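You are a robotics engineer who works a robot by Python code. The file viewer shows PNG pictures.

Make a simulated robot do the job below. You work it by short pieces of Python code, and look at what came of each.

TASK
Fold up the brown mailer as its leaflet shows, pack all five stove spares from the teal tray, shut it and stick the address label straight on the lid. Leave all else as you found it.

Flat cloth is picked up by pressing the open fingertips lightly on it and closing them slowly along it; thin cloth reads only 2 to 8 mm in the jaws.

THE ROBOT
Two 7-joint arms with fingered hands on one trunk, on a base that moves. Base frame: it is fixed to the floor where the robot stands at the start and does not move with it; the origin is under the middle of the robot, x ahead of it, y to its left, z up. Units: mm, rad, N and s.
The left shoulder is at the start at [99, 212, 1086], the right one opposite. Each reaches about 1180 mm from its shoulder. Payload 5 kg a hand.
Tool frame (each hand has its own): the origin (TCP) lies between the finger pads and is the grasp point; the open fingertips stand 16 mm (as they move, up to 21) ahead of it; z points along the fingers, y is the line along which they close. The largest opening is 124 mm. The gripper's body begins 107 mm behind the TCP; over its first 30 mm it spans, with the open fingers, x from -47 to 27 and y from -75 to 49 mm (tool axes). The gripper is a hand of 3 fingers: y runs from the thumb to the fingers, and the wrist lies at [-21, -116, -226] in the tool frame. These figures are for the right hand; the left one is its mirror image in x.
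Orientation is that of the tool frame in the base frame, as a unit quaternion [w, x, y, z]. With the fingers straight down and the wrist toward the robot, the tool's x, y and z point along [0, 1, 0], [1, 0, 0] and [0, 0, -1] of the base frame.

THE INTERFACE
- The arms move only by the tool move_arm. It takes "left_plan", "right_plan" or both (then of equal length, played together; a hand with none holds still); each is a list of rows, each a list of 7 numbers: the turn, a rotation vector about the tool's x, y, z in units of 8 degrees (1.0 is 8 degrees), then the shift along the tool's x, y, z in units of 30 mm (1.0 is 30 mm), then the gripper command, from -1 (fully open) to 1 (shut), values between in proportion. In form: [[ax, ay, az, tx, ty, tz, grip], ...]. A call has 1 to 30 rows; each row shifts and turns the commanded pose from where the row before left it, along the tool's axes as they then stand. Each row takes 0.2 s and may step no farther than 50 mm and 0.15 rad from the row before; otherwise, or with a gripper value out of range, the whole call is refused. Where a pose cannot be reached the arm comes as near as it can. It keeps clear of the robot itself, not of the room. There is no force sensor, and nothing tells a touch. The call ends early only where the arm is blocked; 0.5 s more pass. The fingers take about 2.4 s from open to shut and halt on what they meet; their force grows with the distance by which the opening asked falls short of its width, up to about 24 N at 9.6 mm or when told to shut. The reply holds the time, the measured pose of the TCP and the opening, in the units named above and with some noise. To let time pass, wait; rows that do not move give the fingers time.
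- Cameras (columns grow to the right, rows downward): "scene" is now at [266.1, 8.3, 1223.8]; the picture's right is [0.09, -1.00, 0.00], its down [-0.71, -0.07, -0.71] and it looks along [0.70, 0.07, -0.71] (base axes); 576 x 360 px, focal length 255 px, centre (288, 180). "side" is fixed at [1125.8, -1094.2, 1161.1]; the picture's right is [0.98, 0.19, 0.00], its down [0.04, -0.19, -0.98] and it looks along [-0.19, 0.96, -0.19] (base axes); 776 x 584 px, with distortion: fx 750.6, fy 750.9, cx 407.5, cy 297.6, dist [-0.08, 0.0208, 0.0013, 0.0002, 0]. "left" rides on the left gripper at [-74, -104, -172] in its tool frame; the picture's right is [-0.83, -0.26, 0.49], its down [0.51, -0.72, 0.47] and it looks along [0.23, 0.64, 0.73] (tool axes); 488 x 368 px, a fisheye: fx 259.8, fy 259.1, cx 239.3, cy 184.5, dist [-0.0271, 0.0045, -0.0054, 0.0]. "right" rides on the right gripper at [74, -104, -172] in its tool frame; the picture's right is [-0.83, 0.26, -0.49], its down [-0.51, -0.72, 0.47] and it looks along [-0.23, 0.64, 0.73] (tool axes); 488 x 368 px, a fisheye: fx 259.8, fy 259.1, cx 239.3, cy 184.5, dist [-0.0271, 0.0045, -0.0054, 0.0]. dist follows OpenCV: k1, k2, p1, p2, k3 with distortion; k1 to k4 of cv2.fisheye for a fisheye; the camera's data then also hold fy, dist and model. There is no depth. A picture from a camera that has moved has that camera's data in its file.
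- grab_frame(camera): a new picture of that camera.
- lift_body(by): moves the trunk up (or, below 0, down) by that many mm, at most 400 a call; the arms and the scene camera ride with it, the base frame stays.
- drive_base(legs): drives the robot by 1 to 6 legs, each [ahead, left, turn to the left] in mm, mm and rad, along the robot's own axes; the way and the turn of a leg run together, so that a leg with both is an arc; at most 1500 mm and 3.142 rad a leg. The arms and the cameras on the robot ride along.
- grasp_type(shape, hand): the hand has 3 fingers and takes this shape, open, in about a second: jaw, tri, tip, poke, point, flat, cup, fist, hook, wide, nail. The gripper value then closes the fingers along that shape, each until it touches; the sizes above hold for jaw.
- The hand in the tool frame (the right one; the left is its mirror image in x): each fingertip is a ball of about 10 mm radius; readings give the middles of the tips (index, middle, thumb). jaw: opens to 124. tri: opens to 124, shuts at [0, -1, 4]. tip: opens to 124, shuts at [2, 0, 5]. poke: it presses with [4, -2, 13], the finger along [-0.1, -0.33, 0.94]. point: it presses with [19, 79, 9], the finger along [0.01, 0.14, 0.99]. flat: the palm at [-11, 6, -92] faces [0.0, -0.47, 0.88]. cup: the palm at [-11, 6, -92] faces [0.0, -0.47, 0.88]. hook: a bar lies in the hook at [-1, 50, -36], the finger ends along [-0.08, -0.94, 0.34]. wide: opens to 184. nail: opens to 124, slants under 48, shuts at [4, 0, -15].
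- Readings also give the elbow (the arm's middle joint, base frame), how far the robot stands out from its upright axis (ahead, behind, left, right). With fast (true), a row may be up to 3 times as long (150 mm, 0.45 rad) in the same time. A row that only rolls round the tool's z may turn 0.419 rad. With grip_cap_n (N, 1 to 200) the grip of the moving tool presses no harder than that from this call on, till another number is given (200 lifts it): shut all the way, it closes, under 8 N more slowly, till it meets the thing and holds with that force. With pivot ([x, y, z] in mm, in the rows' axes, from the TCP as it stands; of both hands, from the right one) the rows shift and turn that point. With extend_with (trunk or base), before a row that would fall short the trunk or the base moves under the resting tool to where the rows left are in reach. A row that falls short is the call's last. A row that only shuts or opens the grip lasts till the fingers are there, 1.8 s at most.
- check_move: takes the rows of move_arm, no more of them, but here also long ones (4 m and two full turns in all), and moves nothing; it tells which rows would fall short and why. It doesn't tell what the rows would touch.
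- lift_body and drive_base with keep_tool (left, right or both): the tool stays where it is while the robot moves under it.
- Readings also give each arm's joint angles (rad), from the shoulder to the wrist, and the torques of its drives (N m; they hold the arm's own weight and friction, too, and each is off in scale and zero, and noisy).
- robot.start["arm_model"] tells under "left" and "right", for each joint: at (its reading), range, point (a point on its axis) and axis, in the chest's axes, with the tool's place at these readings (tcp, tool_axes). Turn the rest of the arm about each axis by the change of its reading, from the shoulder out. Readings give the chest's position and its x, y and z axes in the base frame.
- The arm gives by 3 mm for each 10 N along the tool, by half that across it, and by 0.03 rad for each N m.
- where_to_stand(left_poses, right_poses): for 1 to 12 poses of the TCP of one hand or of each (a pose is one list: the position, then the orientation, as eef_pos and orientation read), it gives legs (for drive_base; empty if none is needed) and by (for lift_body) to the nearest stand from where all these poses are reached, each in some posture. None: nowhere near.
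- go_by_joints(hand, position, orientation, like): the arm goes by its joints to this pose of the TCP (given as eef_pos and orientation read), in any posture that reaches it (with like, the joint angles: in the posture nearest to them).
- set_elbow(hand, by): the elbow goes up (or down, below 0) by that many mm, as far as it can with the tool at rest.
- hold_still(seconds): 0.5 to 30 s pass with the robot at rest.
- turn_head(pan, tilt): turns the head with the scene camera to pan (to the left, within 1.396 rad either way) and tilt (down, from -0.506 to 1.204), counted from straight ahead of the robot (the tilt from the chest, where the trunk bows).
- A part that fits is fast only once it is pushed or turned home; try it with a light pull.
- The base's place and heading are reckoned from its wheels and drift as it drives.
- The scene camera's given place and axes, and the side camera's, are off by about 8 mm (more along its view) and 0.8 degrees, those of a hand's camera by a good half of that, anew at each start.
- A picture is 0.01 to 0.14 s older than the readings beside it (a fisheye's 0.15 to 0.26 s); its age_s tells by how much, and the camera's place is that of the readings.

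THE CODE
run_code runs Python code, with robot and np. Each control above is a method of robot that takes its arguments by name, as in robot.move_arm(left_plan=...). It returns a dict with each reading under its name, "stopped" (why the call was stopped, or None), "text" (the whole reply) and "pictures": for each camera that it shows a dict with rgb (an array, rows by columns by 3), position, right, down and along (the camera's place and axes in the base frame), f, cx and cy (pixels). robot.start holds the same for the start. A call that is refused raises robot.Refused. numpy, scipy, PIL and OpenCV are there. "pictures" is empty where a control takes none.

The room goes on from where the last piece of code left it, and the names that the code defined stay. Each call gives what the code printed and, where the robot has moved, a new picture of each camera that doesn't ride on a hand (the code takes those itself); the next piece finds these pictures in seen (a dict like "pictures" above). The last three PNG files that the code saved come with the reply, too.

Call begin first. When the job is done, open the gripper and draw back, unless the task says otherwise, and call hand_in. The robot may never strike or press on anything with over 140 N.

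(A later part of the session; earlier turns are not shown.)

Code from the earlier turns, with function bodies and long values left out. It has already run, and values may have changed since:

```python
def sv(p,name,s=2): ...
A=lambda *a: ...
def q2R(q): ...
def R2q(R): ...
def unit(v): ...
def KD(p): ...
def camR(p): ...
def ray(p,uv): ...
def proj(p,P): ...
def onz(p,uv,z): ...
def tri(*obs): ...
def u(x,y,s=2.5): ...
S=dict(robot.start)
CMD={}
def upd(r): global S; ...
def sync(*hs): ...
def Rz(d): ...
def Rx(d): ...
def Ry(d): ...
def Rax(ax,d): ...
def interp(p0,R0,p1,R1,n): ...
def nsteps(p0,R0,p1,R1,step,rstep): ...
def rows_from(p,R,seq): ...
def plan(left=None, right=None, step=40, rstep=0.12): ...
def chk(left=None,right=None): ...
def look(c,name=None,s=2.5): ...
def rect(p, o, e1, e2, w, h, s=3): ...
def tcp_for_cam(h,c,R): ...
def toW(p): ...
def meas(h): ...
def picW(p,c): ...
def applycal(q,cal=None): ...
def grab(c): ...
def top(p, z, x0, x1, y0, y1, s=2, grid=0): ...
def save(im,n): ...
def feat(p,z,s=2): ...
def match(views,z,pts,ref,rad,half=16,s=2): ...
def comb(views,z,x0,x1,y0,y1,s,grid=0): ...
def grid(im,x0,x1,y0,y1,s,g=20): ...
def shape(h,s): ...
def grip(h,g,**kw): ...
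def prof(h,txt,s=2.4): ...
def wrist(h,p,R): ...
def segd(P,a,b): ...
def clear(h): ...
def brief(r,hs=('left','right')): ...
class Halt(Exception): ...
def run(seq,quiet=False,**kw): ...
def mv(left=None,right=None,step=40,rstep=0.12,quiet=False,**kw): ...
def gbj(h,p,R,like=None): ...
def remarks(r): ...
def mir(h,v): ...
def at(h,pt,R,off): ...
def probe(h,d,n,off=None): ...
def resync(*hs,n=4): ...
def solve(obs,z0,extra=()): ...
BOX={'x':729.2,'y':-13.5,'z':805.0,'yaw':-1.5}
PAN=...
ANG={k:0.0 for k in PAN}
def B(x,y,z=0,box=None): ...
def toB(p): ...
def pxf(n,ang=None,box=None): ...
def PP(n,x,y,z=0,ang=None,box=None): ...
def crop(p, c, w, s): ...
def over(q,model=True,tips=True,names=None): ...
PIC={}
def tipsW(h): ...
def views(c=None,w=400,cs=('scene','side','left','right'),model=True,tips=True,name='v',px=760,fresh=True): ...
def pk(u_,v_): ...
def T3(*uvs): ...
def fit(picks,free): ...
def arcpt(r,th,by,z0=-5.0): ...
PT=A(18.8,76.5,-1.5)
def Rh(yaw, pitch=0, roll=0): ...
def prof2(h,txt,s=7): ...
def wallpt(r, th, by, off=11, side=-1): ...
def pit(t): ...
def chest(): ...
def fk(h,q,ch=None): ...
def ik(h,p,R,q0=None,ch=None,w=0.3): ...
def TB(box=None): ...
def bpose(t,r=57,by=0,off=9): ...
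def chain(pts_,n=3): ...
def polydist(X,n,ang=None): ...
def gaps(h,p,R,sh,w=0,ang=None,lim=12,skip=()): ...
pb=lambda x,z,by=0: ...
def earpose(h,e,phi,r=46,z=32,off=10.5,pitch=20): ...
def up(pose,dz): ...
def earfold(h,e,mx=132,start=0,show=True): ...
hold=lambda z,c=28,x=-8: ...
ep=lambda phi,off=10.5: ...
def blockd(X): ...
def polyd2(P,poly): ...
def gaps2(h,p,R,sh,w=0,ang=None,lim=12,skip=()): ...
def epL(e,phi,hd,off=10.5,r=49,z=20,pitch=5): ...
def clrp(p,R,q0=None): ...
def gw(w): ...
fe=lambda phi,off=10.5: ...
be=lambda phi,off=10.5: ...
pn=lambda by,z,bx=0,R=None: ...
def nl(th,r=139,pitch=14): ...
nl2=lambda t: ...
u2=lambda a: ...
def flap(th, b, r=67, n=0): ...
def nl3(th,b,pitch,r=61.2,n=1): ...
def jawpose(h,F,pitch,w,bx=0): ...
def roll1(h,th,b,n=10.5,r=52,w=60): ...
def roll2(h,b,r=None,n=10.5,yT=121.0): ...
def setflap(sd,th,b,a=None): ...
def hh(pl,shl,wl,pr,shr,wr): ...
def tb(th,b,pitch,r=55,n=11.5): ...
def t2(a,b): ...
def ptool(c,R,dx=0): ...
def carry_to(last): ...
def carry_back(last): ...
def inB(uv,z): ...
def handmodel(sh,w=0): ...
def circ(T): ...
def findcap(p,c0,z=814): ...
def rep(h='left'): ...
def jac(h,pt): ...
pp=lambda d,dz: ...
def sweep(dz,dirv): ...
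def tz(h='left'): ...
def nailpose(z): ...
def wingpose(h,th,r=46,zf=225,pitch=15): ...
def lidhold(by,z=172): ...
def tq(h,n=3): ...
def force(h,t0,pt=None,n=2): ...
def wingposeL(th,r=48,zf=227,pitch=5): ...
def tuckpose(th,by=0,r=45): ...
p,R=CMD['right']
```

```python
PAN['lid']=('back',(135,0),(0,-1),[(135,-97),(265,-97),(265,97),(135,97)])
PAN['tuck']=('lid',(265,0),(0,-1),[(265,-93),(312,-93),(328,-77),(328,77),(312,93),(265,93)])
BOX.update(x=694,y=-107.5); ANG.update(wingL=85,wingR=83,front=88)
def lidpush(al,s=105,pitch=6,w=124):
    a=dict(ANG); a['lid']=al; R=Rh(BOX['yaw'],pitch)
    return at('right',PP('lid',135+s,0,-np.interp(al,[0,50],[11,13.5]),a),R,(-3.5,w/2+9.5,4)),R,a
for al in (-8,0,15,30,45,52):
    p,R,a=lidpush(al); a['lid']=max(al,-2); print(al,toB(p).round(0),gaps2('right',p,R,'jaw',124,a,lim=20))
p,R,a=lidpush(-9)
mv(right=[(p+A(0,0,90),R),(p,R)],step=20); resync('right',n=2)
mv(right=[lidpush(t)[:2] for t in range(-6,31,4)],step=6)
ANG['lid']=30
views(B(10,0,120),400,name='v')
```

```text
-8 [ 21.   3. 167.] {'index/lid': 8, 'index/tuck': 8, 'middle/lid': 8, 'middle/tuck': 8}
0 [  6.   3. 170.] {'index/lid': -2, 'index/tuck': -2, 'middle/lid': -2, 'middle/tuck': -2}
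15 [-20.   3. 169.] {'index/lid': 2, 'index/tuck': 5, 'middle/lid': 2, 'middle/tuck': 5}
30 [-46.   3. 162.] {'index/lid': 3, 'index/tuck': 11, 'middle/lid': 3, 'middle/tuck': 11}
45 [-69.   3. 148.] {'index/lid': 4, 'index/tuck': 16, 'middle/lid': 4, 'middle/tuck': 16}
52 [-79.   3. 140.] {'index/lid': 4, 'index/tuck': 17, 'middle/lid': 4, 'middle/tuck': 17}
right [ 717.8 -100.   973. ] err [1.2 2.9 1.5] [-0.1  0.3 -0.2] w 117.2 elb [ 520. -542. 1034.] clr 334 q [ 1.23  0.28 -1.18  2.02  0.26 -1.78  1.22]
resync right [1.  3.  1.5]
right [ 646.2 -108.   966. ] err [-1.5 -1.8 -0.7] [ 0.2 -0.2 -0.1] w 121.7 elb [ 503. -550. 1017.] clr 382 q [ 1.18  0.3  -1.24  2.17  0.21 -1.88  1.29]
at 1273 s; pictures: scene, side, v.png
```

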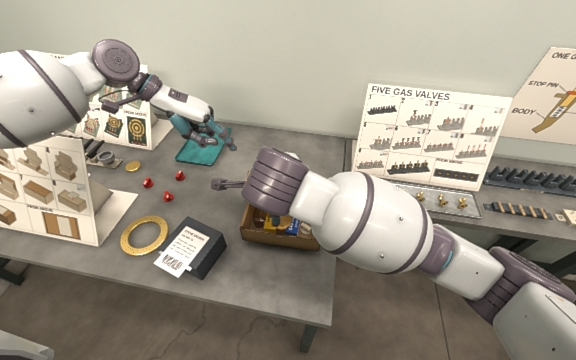

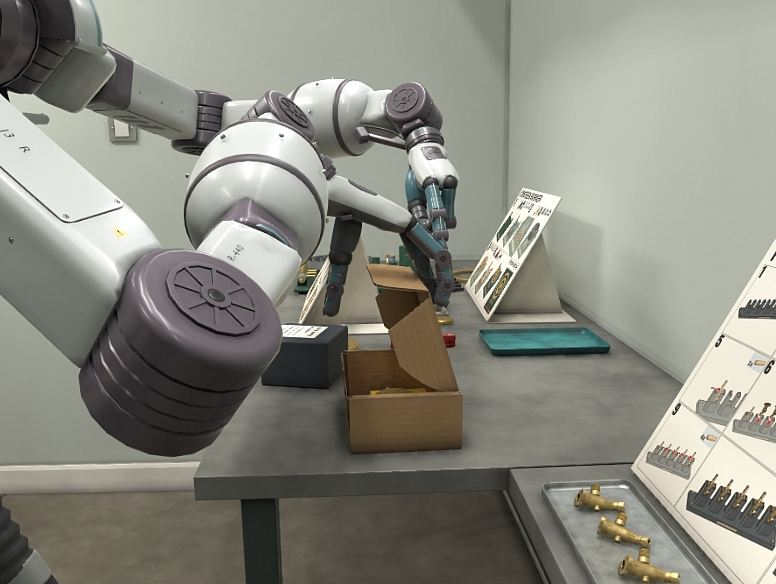

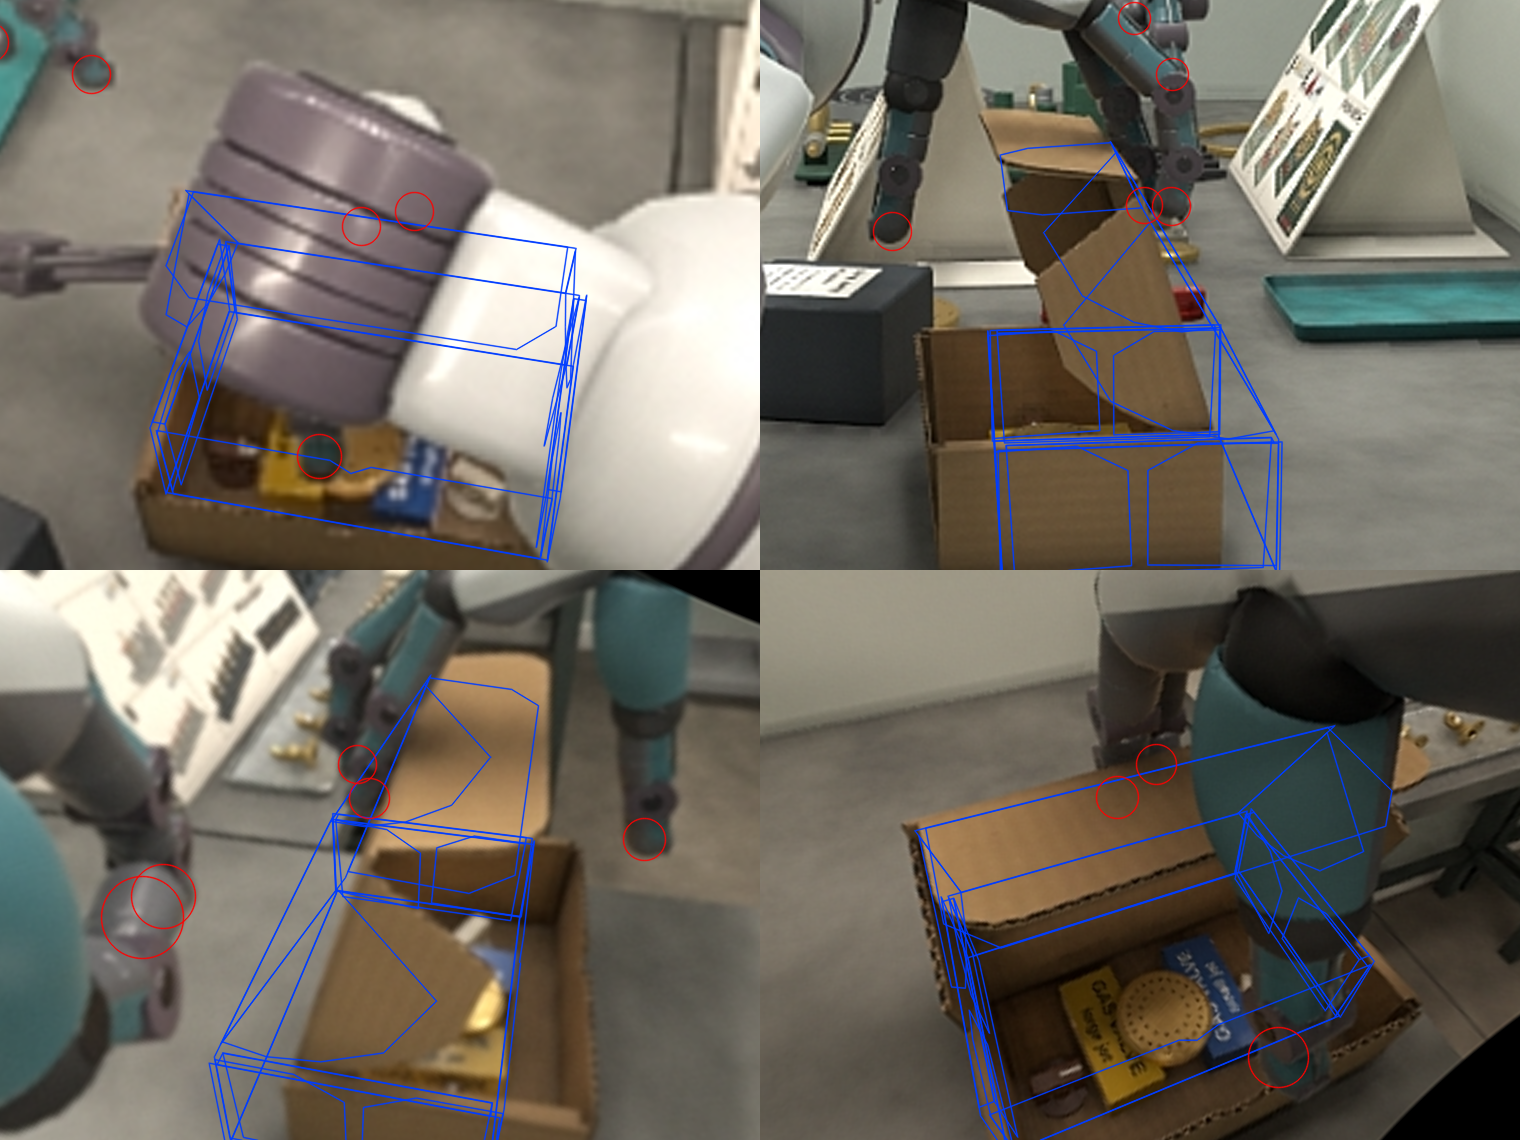

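```python
for n in ('wingL','wingR'):
    s=1 if n=='wingL' else -1
    PAN[n]=PAN[n][:3]+([(137,s*97),(145,s*116),(165,s*137),(196,s*154),(238,s*154),(259,s*97)],)
fit([('back',(135,-107),(1222,441)),('front',(-136,-106),(932,447)),('front',(-136,106),(920,335)),('wingR',(238,-154),(1037,277)),('lid',(266,-97),(1137,178)),('wingL',(238,154),(1004,188)),
     ('front',(-136,-106),(578,843)),('front',(-136,106),(594,1108)),('wingL',(238,154),(492,972)),('lid',(266,97),(906,826)),('front',(-136,-106),(1416,1005))],['x','y','yaw','lid'])
views(B(10,0,120),400,name='v',fresh=False)
print([toB(t).round(1) for t in tipsW('right')])
from scipy.optimize import brentq
def two(al,th,r,s=None,w=None,gapF=0,offT=12):
    # thumb on the tuck at r, fingers on the lid at s (or opening w); returns pose and grip
    a=dict(ANG); a['lid']=al; a['tuck']=th
    Tm=toB(PP('tuck',265+r,0,-offT,a)); Ff=lambda s: toB(PP('lid',135+s,0,-13.3-gapF,a))
    if s is None: s=brentq(lambda s: np.linalg.norm(Ff(s)-Tm)-(w+19.5),20,140)
    F=Ff(s); d=F-Tm; w=np.linalg.norm(d)-19.5; pit=np.degrees(np.arctan2(d[2],d[0]))
    R=Rh(BOX['yaw'],pit); return at('right',B(*((F+Tm)/2)),R,(-1,0,3.8)),R,gw(w),a,round(w,1),round(pit,1),round(s)
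for al,th,r,s,g in ((16,63,48,110,30),(25,72,47,110,18),(35,78,46,105,8),(45,85,45,100,0),(50,95,42,100,0),(54,104,38,100,0),(60,106,36,100,0),(66,105,34,100,0)):
    p,R,gg,a,w,pit,s=two(al,th,r,s,gapF=g); print(al,th,toB(p).round(0),w,pit,toB(PP('tuck',328,0,0,a)).round(0),gaps2('right',p,R,'jaw',w,a,lim=8))
```

```text
{'x': 659.6, 'y': -110.3, 'yaw': 5.7, 'lid': 16.8} res [1.7 2.1 1.2 2.3 1.9 4.1 1.3 4.5 3.1 0.5 0.8]
[array([ 48.2,   8.8, 160.7]), array([ 58.5, -16.6, 164.7]), array([-83.4,   7.6, 151.1])]
16 63 [ 33.   1. 203.] 76.7 -17.1 [-31.   0. 205.] {'thumb/tuck': 4}
25 72 [  7.   1. 190.] 66.2 -7.4 [-50.  -0. 178.] {'thumb/tuck': 4}
35 78 [-15.   1. 171.] 59.3 -1.0 [-66.  -0. 150.] {'thumb/tuck': 4}
45 85 [-31.   1. 148.] 53.7 6.2 [-73.  -0. 119.] {'index/lid': 4, 'middle/lid': 4, 'thumb/tuck': 3}
50 95 [-35.   1. 137.] 48.5 15.7 [-69.  -0. 100.] {'index/lid': 4, 'middle/lid': 4, 'thumb/tuck': 3}
54 104 [-36.   1. 129.] 42.7 22.6 [-62.  -0.  86.] {'index/lid': 4, 'middle/lid': 4, 'thumb/tuck': 3}
60 106 [-41.   1. 119.] 40.7 28.3 [-61.  -0.  72.] {'index/lid': 4, 'middle/lid': 4, 'thumb/tuck': 3}
66 105 [-46.   1. 108.] 39.7 32.3 [-62.  -0.  59.] {'index/lid': 4, 'middle/lid': 4, 'thumb/tuck': 3}
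at 1273 s; pictures: v.png
```

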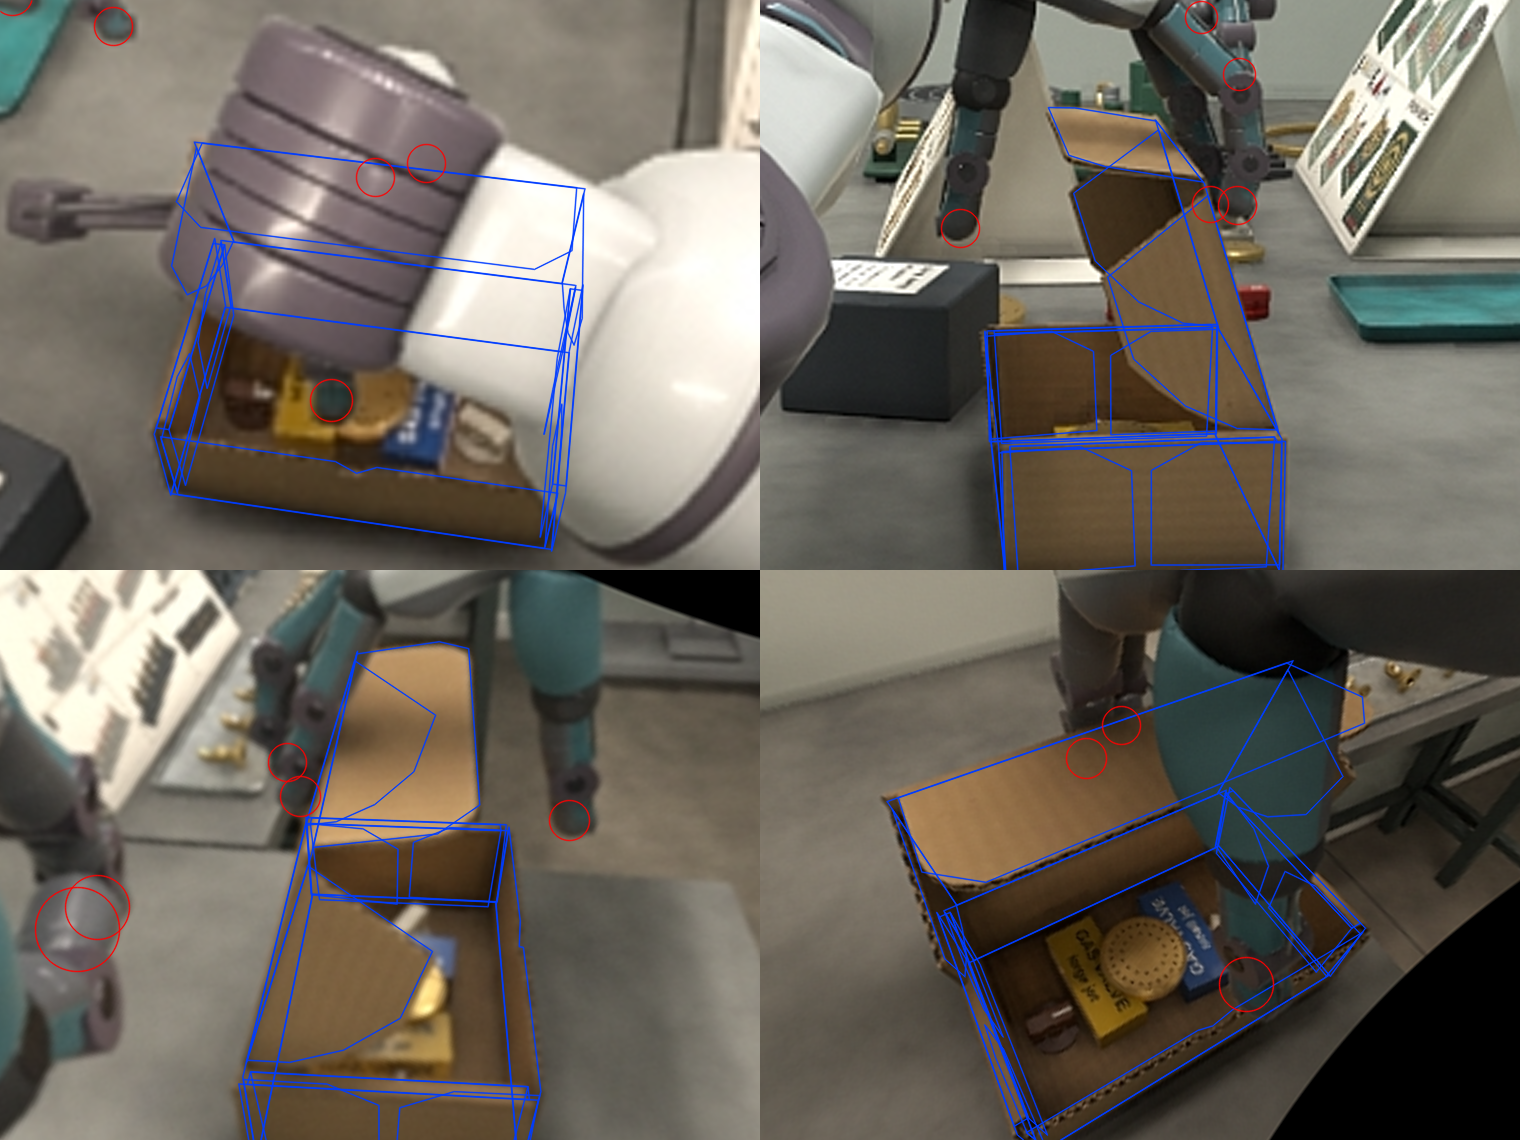

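```python
print(S['right_fingertips'])
p,R=CMD['right']
mv(right=[(p+A(20,2,8),None),(p+A(38,4,14),None)],step=6,quiet=True)
mv(right=[(p+A(42,4,100),Rh(BOX['yaw'],10))],quiet=True)
grip('right',gw(54)); upd(robot.hold_still(seconds=0.5)); print(S['right_fingertips'])
def thumbpush(al,th,r=48,w=54,pit=8,offT=13):
    a=dict(ANG); a['lid']=al; a['tuck']=th; R=Rh(BOX['yaw'],pit)
    return at('right',PP('tuck',265+r,0,-offT,a),R,(0,-w/2-10,3.3)),R,gw(w),a
ANG['lid']=4
mv(right=thumbpush(4,63,offT=28)[:2],step=20)
views(B(10,0,120),400,name='v')
r=chk(right=[thumbpush(*x)[:2] for x in ((10,66),(25,72),(35,78))]+[two(*x)[:2] for x in ((45,85,45,100),(54,104,38,100),(66,105,34,100))])
```

```text
[[8.5, 60.6, 7.0], [-16.2, 72.6, 4.2], [0.2, -71.0, 2.2]]
[[8.0, 35.5, 4.4], [-14.6, 36.6, 4.9], [-0.1, -37.9, 3.0]]
right [ 718.4 -105.3 1053.8] err [-1.8 -1.1 -1.8] [ 0.2 -0.1 -0. ] w 53.0 elb [ 544. -539. 1069.] clr 362 q [ 1.32  0.28 -1.11  2.08  0.34 -1.84  1.16]
every row is in reach
right fingertips at the last pose, as now bent (base frame): [[912.0, -157.0, 928.0], [920.0, -179.0, 928.0], [855.0, -184.0, 890.0]]
at 1279 s; pictures: scene, side, v.png
```

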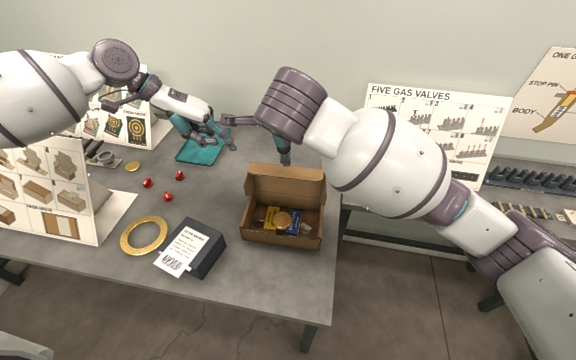

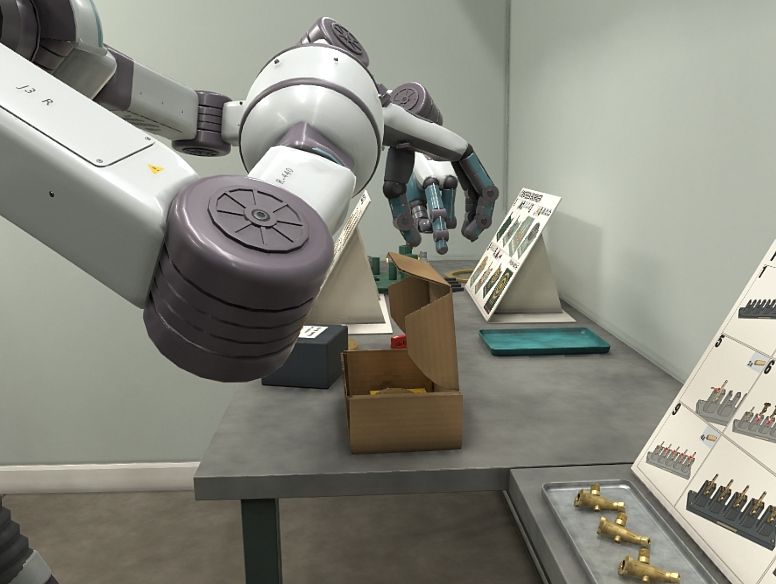

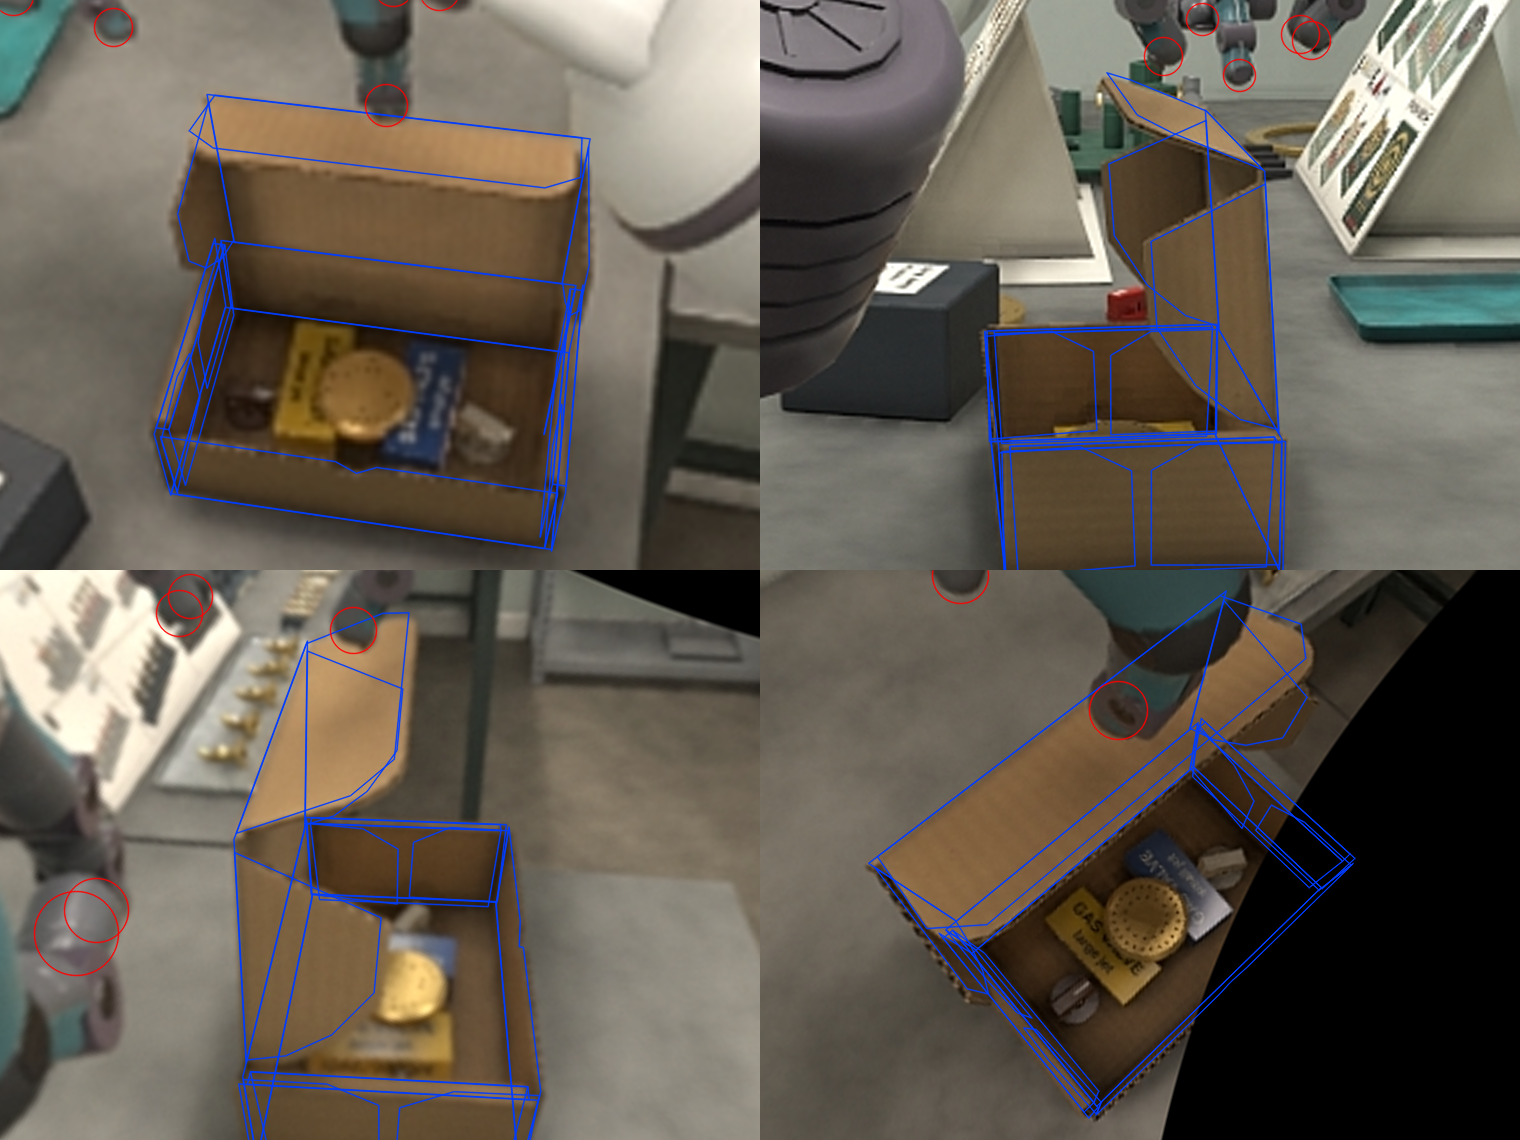

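```python
seq=[(5,64),(8,68),(12,71),(16,73),(20,74),(24,75),(28,77),(33,78)]
mv(right=[thumbpush(a,t)[:2] for a,t in seq],step=5)
ANG.update(lid=33,tuck=78)
views(B(10,0,110),360,name='v')
print(S['right_fingertips'])
```

```text
right [ 639.4 -112.7  995.3] err [-3.2 -0.8  9.9] [ 0.1 -1.8 -0.1] w 54.4 elb [ 508. -558. 1027.] clr 397 q [ 1.21  0.32 -1.24  2.23  0.19 -1.88  1.26]
[[8.1, 36.6, 5.6], [-15.9, 32.7, 2.9], [-0.4, -39.3, 3.8]]
at 1285 s; pictures: scene, side, v.png
```

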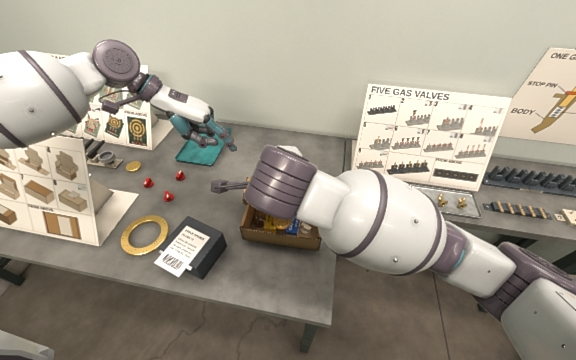

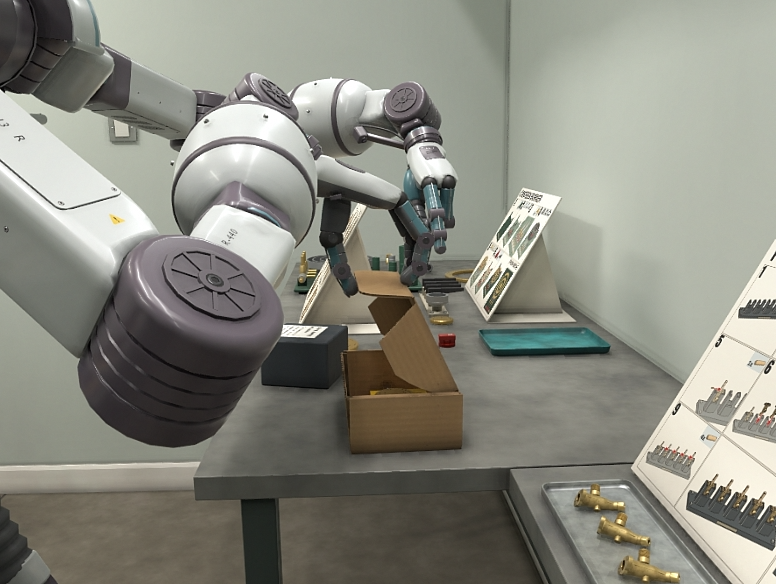

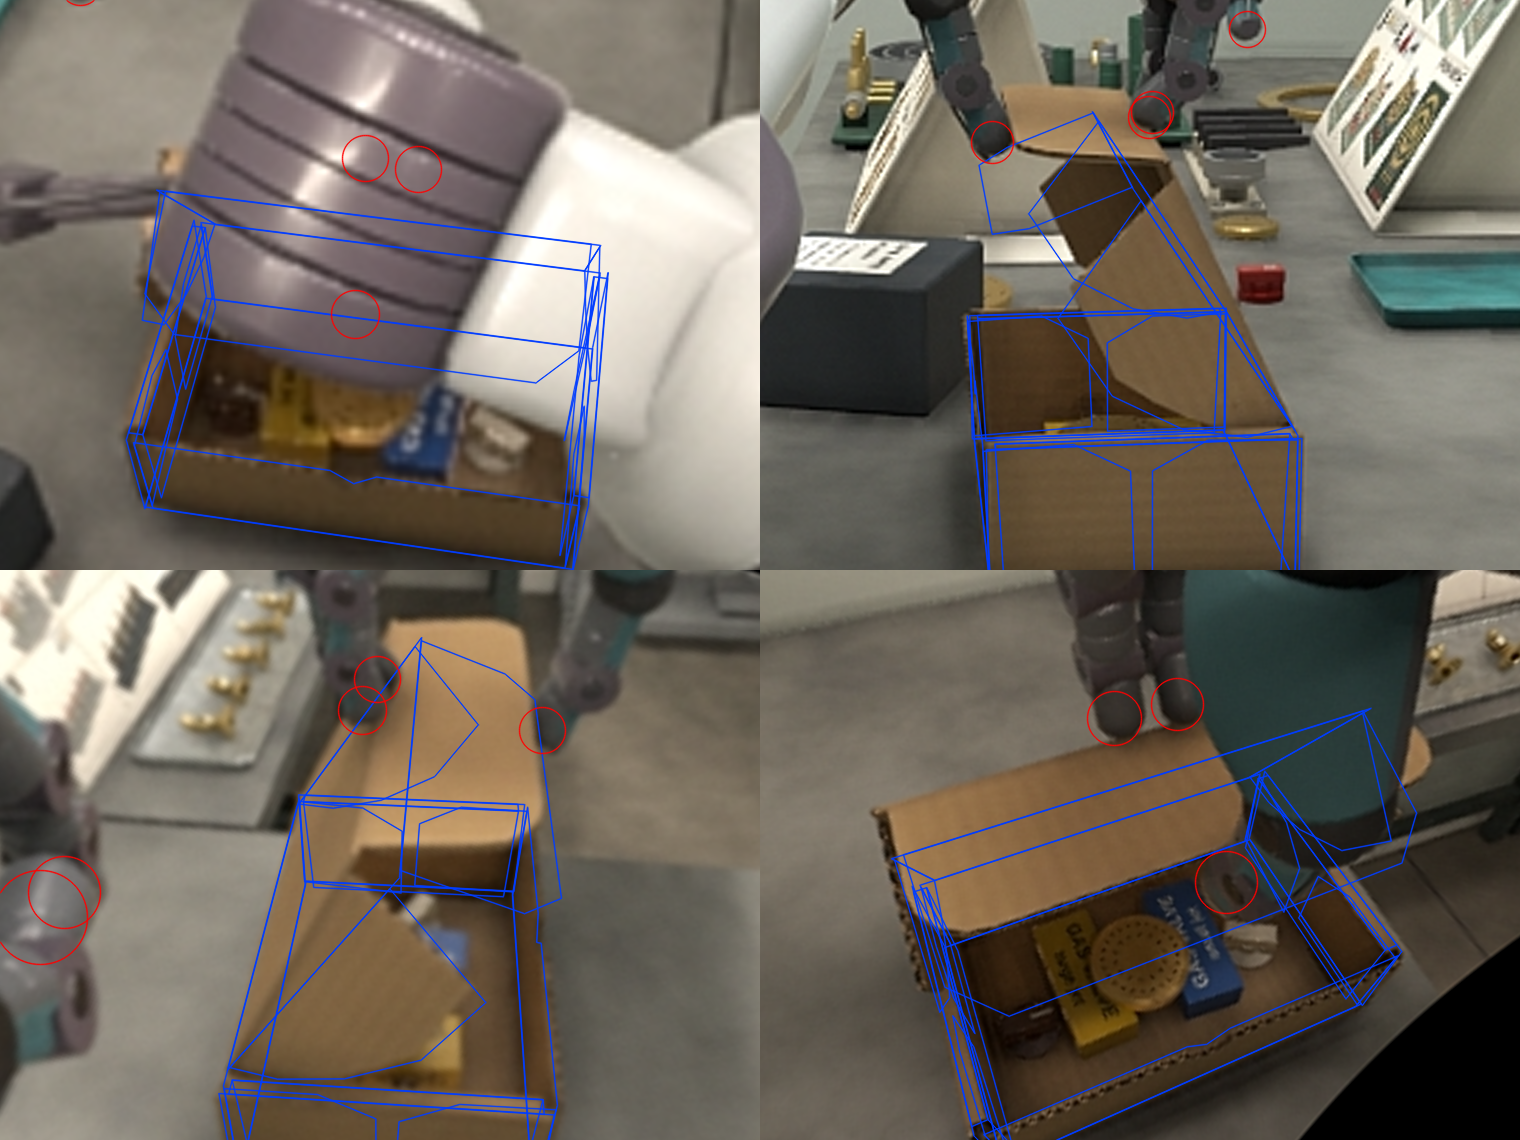

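```python
p,R=CMD['right']
mv(right=(p+A(1,0,9),None),step=4)
ANG.update(lid=25,tuck=63)
views(B(30,100,80),150,name='v0',cs=('left','right'),model=False,tips=False)
views(B(30,-100,80),150,name='v',cs=('side','scene'),model=False,tips=False)
```

```text
right [ 640.9 -112.6 1001. ] err [-2.8 -0.7  6.6] [ 0.2 -1.4 -0.2] w 52.7 elb [ 511. -556. 1027.] clr 398 q [ 1.21  0.31 -1.23  2.23  0.2  -1.89  1.25]
at 1286 s; pictures: scene, side, v0.png, v.png
```

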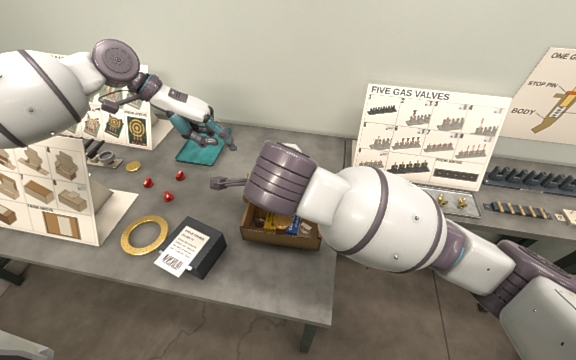

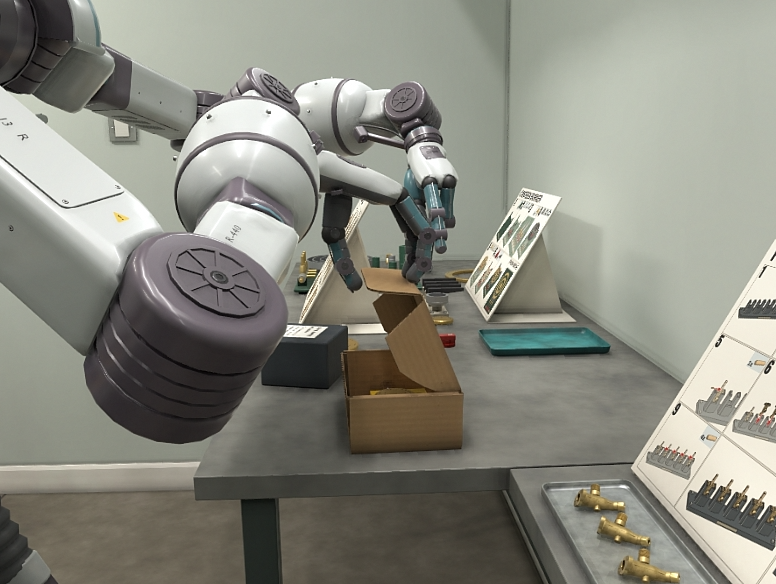

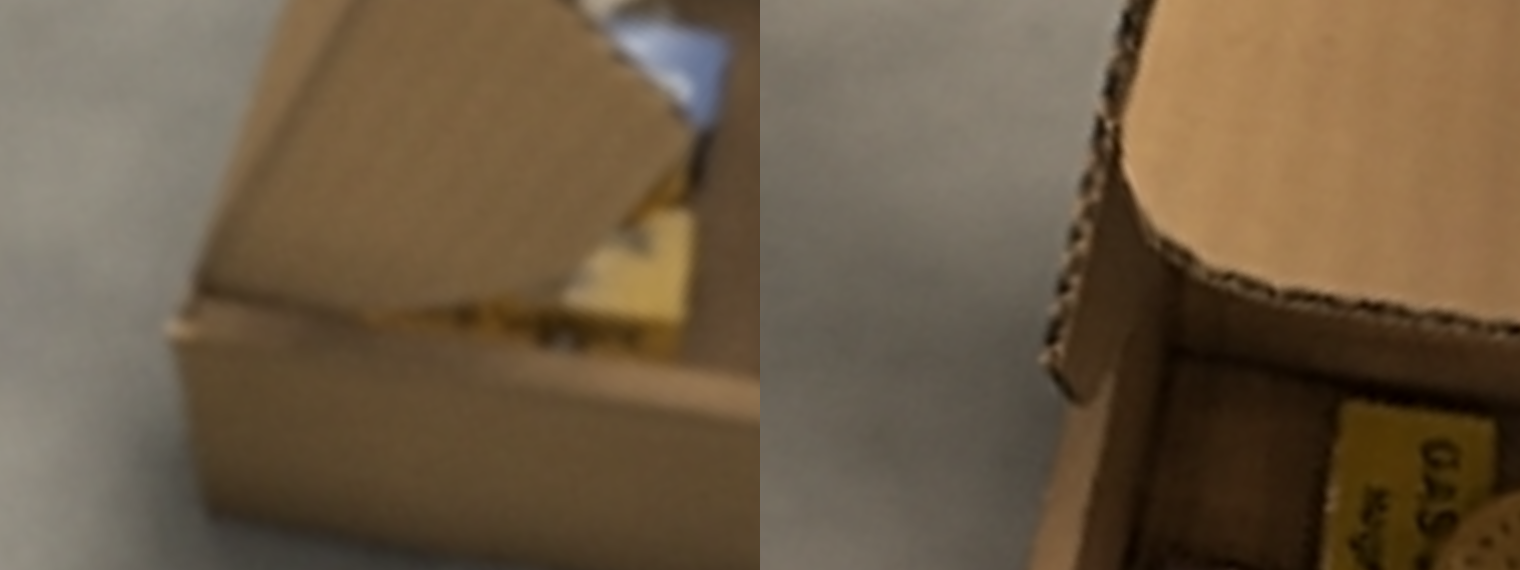

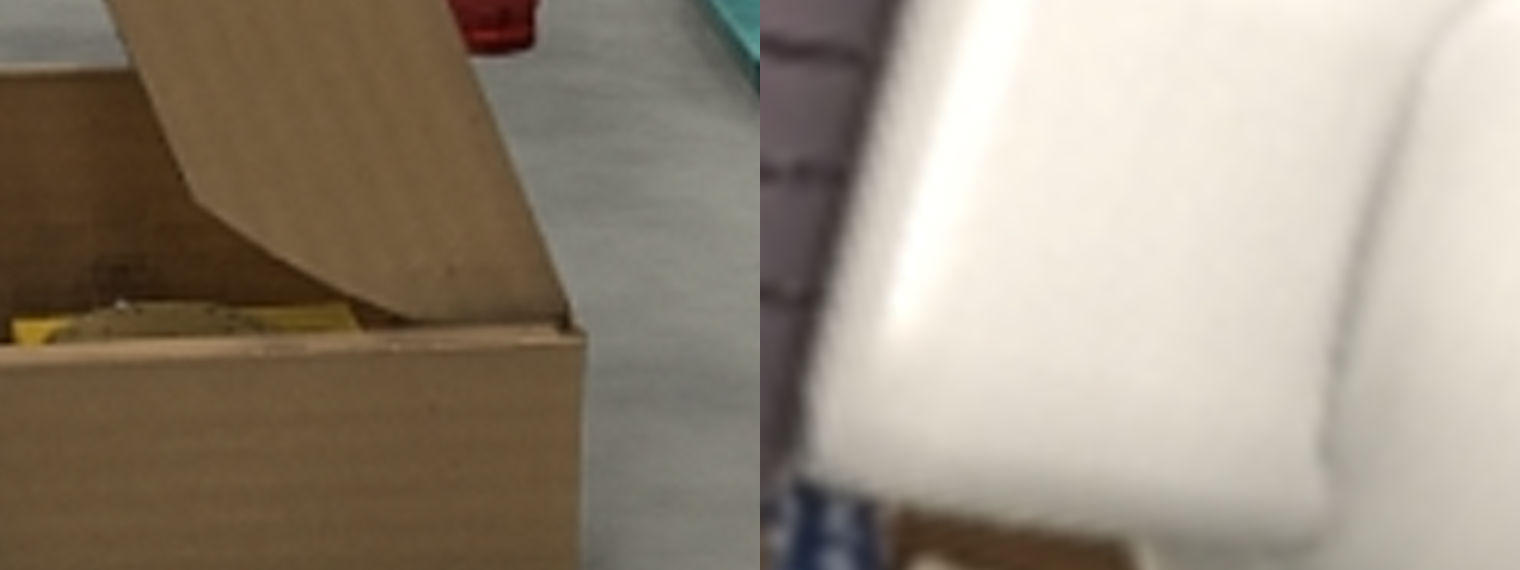

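```python
p,R=CMD['right']
mv(right=[(p+A(12,1,14),None),(p+A(15,1,50),None)],step=6,quiet=True)
def Rwing(al,thw,lift=0,byF=-48,tk=65,sw=80):
    a=dict(ANG); a['lid']=al; a['wingR']=thw; a['tuck']=tk
    I=toB(PP('tuck',265+11,byF,-13.5,a))+A(0,0,lift)           # index ball on the tuck near its crease
    # thumb ball on the wing's outer face, at the index's bx + 8
    f=lambda d: toB(PP('wingR',135+sw,-(97+d),-12,a))
    d=brentq(lambda d: f(d)[0]-(I[0]+8),-20,80); Tm=f(d)+A(0,0,lift)
    v=I-Tm; w=np.hypot(v[1],v[2])-19.5; pit=np.degrees(np.arctan2(v[2],v[1])); R=Rh(BOX['yaw']+90,pit)
    return at('right',B(*I),R,(8,w/2+9.3,4.7)),R,gw(w),a,round(w,1),round(pit,1),round(d,1)
def Lwing(al,thw):
    a=dict(ANG); a['lid']=al; a['wingL']=thw; R=Rh(BOX['yaw']-78,14)
    return at('left',PP('wingL',135+88,97+42,-13,a),R,PT),R,a
q=S['right_joint angles']; ql=None
for al,thw in ((12,65),(20,70),(21,98),(27,98),(33,98),(33,70),(45,65),(56,60)):
    p,R,g,a,w,pit,d=Rwing(al,thw); q,er,el=ik('right',p,R,q); a['wingR']=max(thw,83)
    pl,Rl,al_=Lwing(al,thw); al_['wingL']=max(thw,85); cl,erl,ql=clrp(pl,Rl,ql)
    print(al,thw,toB(p).round(0),w,pit,d,gaps2('right',p,R,'jaw',w,a,lim=8),round(er,1),q.round(2),'| L',gaps2('left',pl,Rl,'point',0,al_,lim=8),cl)
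```

```text
12 65 [ 40. -85. 181.] 75.1 44.8 17.0 {'index/tuck': 5} 0.0 [ 0.7   0.06 -0.08  1.71  1.54 -1.64 -1.07] | L {} 122
20 70 [ 21. -86. 174.] 77.6 44.7 25.8 {'index/tuck': 5} 0.0 [ 0.66  0.06 -0.07  1.76  1.54 -1.64 -1.07] | L {} 125
21 98 [ 18. -80. 173.] 70.4 49.7 19.9 {'index/tuck': 5, 'thumb/wingR': 4} 0.0 [ 0.64  0.03 -0.05  1.73  1.59 -1.63 -1.11] | L {'index/wingL': 4} 140
27 98 [  5. -80. 165.] 71.5 51.2 28.0 {'index/tuck': 5, 'thumb/wingR': 4} 0.0 [ 0.6   0.03 -0.04  1.75  1.61 -1.63 -1.13] | L {'index/wingL': 4} 140
33 98 [ -9. -79. 155.] 73.6 53.2 36.8 {'index/tuck': 5, 'middle/lid': 7, 'middle/tuck': 7, 'thumb/wingR': 4} 0.0 [ 0.56  0.02 -0.02  1.76  1.63 -1.63 -1.16] | L {'index/wingL': 4} 140
33 70 [ -9. -89. 155.] 86.7 44.6 45.0 {'index/tuck': 5, 'middle/lid': 7, 'middle/tuck': 7} 0.0 [ 0.59  0.07 -0.06  1.81  1.54 -1.65 -1.08] | L {} 124
45 65 [-32. -96. 129.] 105.5 43.8 71.6 {'index/tuck': 6, 'middle/lid': 3, 'middle/tuck': 3} 0.0 [ 0.53  0.08 -0.06  1.84  1.54 -1.65 -1.12] | L {} 121
Traceback (most recent call last):
  File "code200", line 16, in <module>
    p,R,g,a,w,pit,d=Rwing(al,thw); q,er,el=ik('right',p,R,q); a['wingR']=max(thw,83)
                    ~~~~~^^^^^^^^
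  File "code200", line 8, in Rwing
    d=brentq(lambda d: f(d)[0]-(I[0]+8),-20,80); Tm=f(d)+A(0,0,lift)
ValueError: f(a) and f(b) must have different signs
at 1289 s; pictures: scene, side
```

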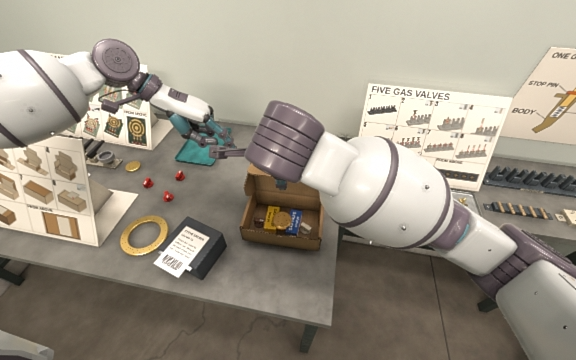

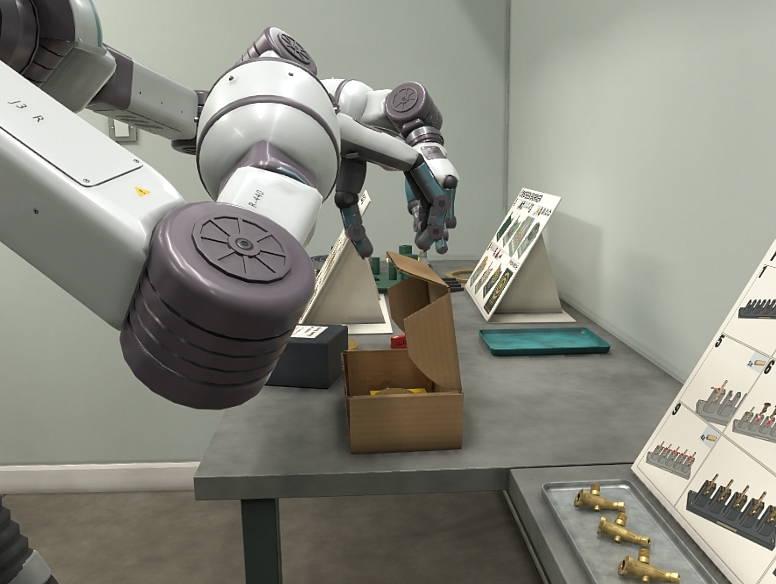

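```python
def Rwing(al,thw,lift=0,byF=-48,tk=66,sw=70,r=15):
    a=dict(ANG); a['lid']=al; a['wingR']=thw; a['tuck']=tk
    I=toB(PP('tuck',265+r,byF,-11.5,a))+A(0,0,lift)
    f=lambda d: toB(PP('wingR',135+sw,-(97+d),-12,a))
    d=brentq(lambda d: f(d)[0]-(I[0]+8),-20,90); Tm=f(d)+A(0,0,lift)
    v=I-Tm; w=np.hypot(v[1],v[2])-19.5; pit=np.degrees(np.arctan2(v[2],v[1])); R=Rh(BOX['yaw']+90,pit)
    return at('right',B(*I),R,(8,w/2+9.3,4.7)),R,gw(w),a,round(w,1),round(pit,1),round(d,1)
p,R,g,*o=Rwing(10,62,lift=14); print(o[1:])
mv(right=[(A(690,-150,1090),Rh(10,10)),(A(690,-230,1070),Rh(60,30)),(p+A(0,-25,35),R,g)])
mv(right=(p,R,g),step=12); resync('right',n=2); mv(right=(p,R,g),quiet=True)
pl,Rl,_=Lwing(10,62)
mv(left=[(pl+A(0,20,50),Rl),(pl,Rl)],step=25); resync('left',n=2); mv(left=(pl,Rl),quiet=True)
ANG.update(lid=10,tuck=64)
views(B(20,0,130),380,name='v')
```

```text
[np.float64(84.3), np.float64(47.4), 22.7]
right [ 707.9 -218.6 1029.3] err [-0.8 -1.5 -0.8] [ 0.2 -0.5 -0. ] w 83.1 elb [ 408. -732. 1040.] clr 311 q [ 1.03  0.71 -0.83  1.74  2.3  -0.96 -1.3 ]
right [ 706.6 -192.7  993.8] err [-2.1 -0.7 -1.3] [ 0.1 -0.3 -0.1] w 83.1 elb [ 411. -712. 1024.] clr 294 q [ 1.01  0.66 -0.86  1.71  2.27 -0.94 -1.34]
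resync right [-2.3 -0.7 -1.3]
left [663.2  95.7 933.7] err [-0.2  0.2 -0.6] [0.1 0.1 0.2] w 0.0 elb [ 239.  442. 1208.] clr 121 q [ 0.89  1.33 -0.83  1.9   2.08 -0.84 -1.13]
resync left [-0.2  0.2 -0.7]
at 1299 s; pictures: scene, side, v.png
```

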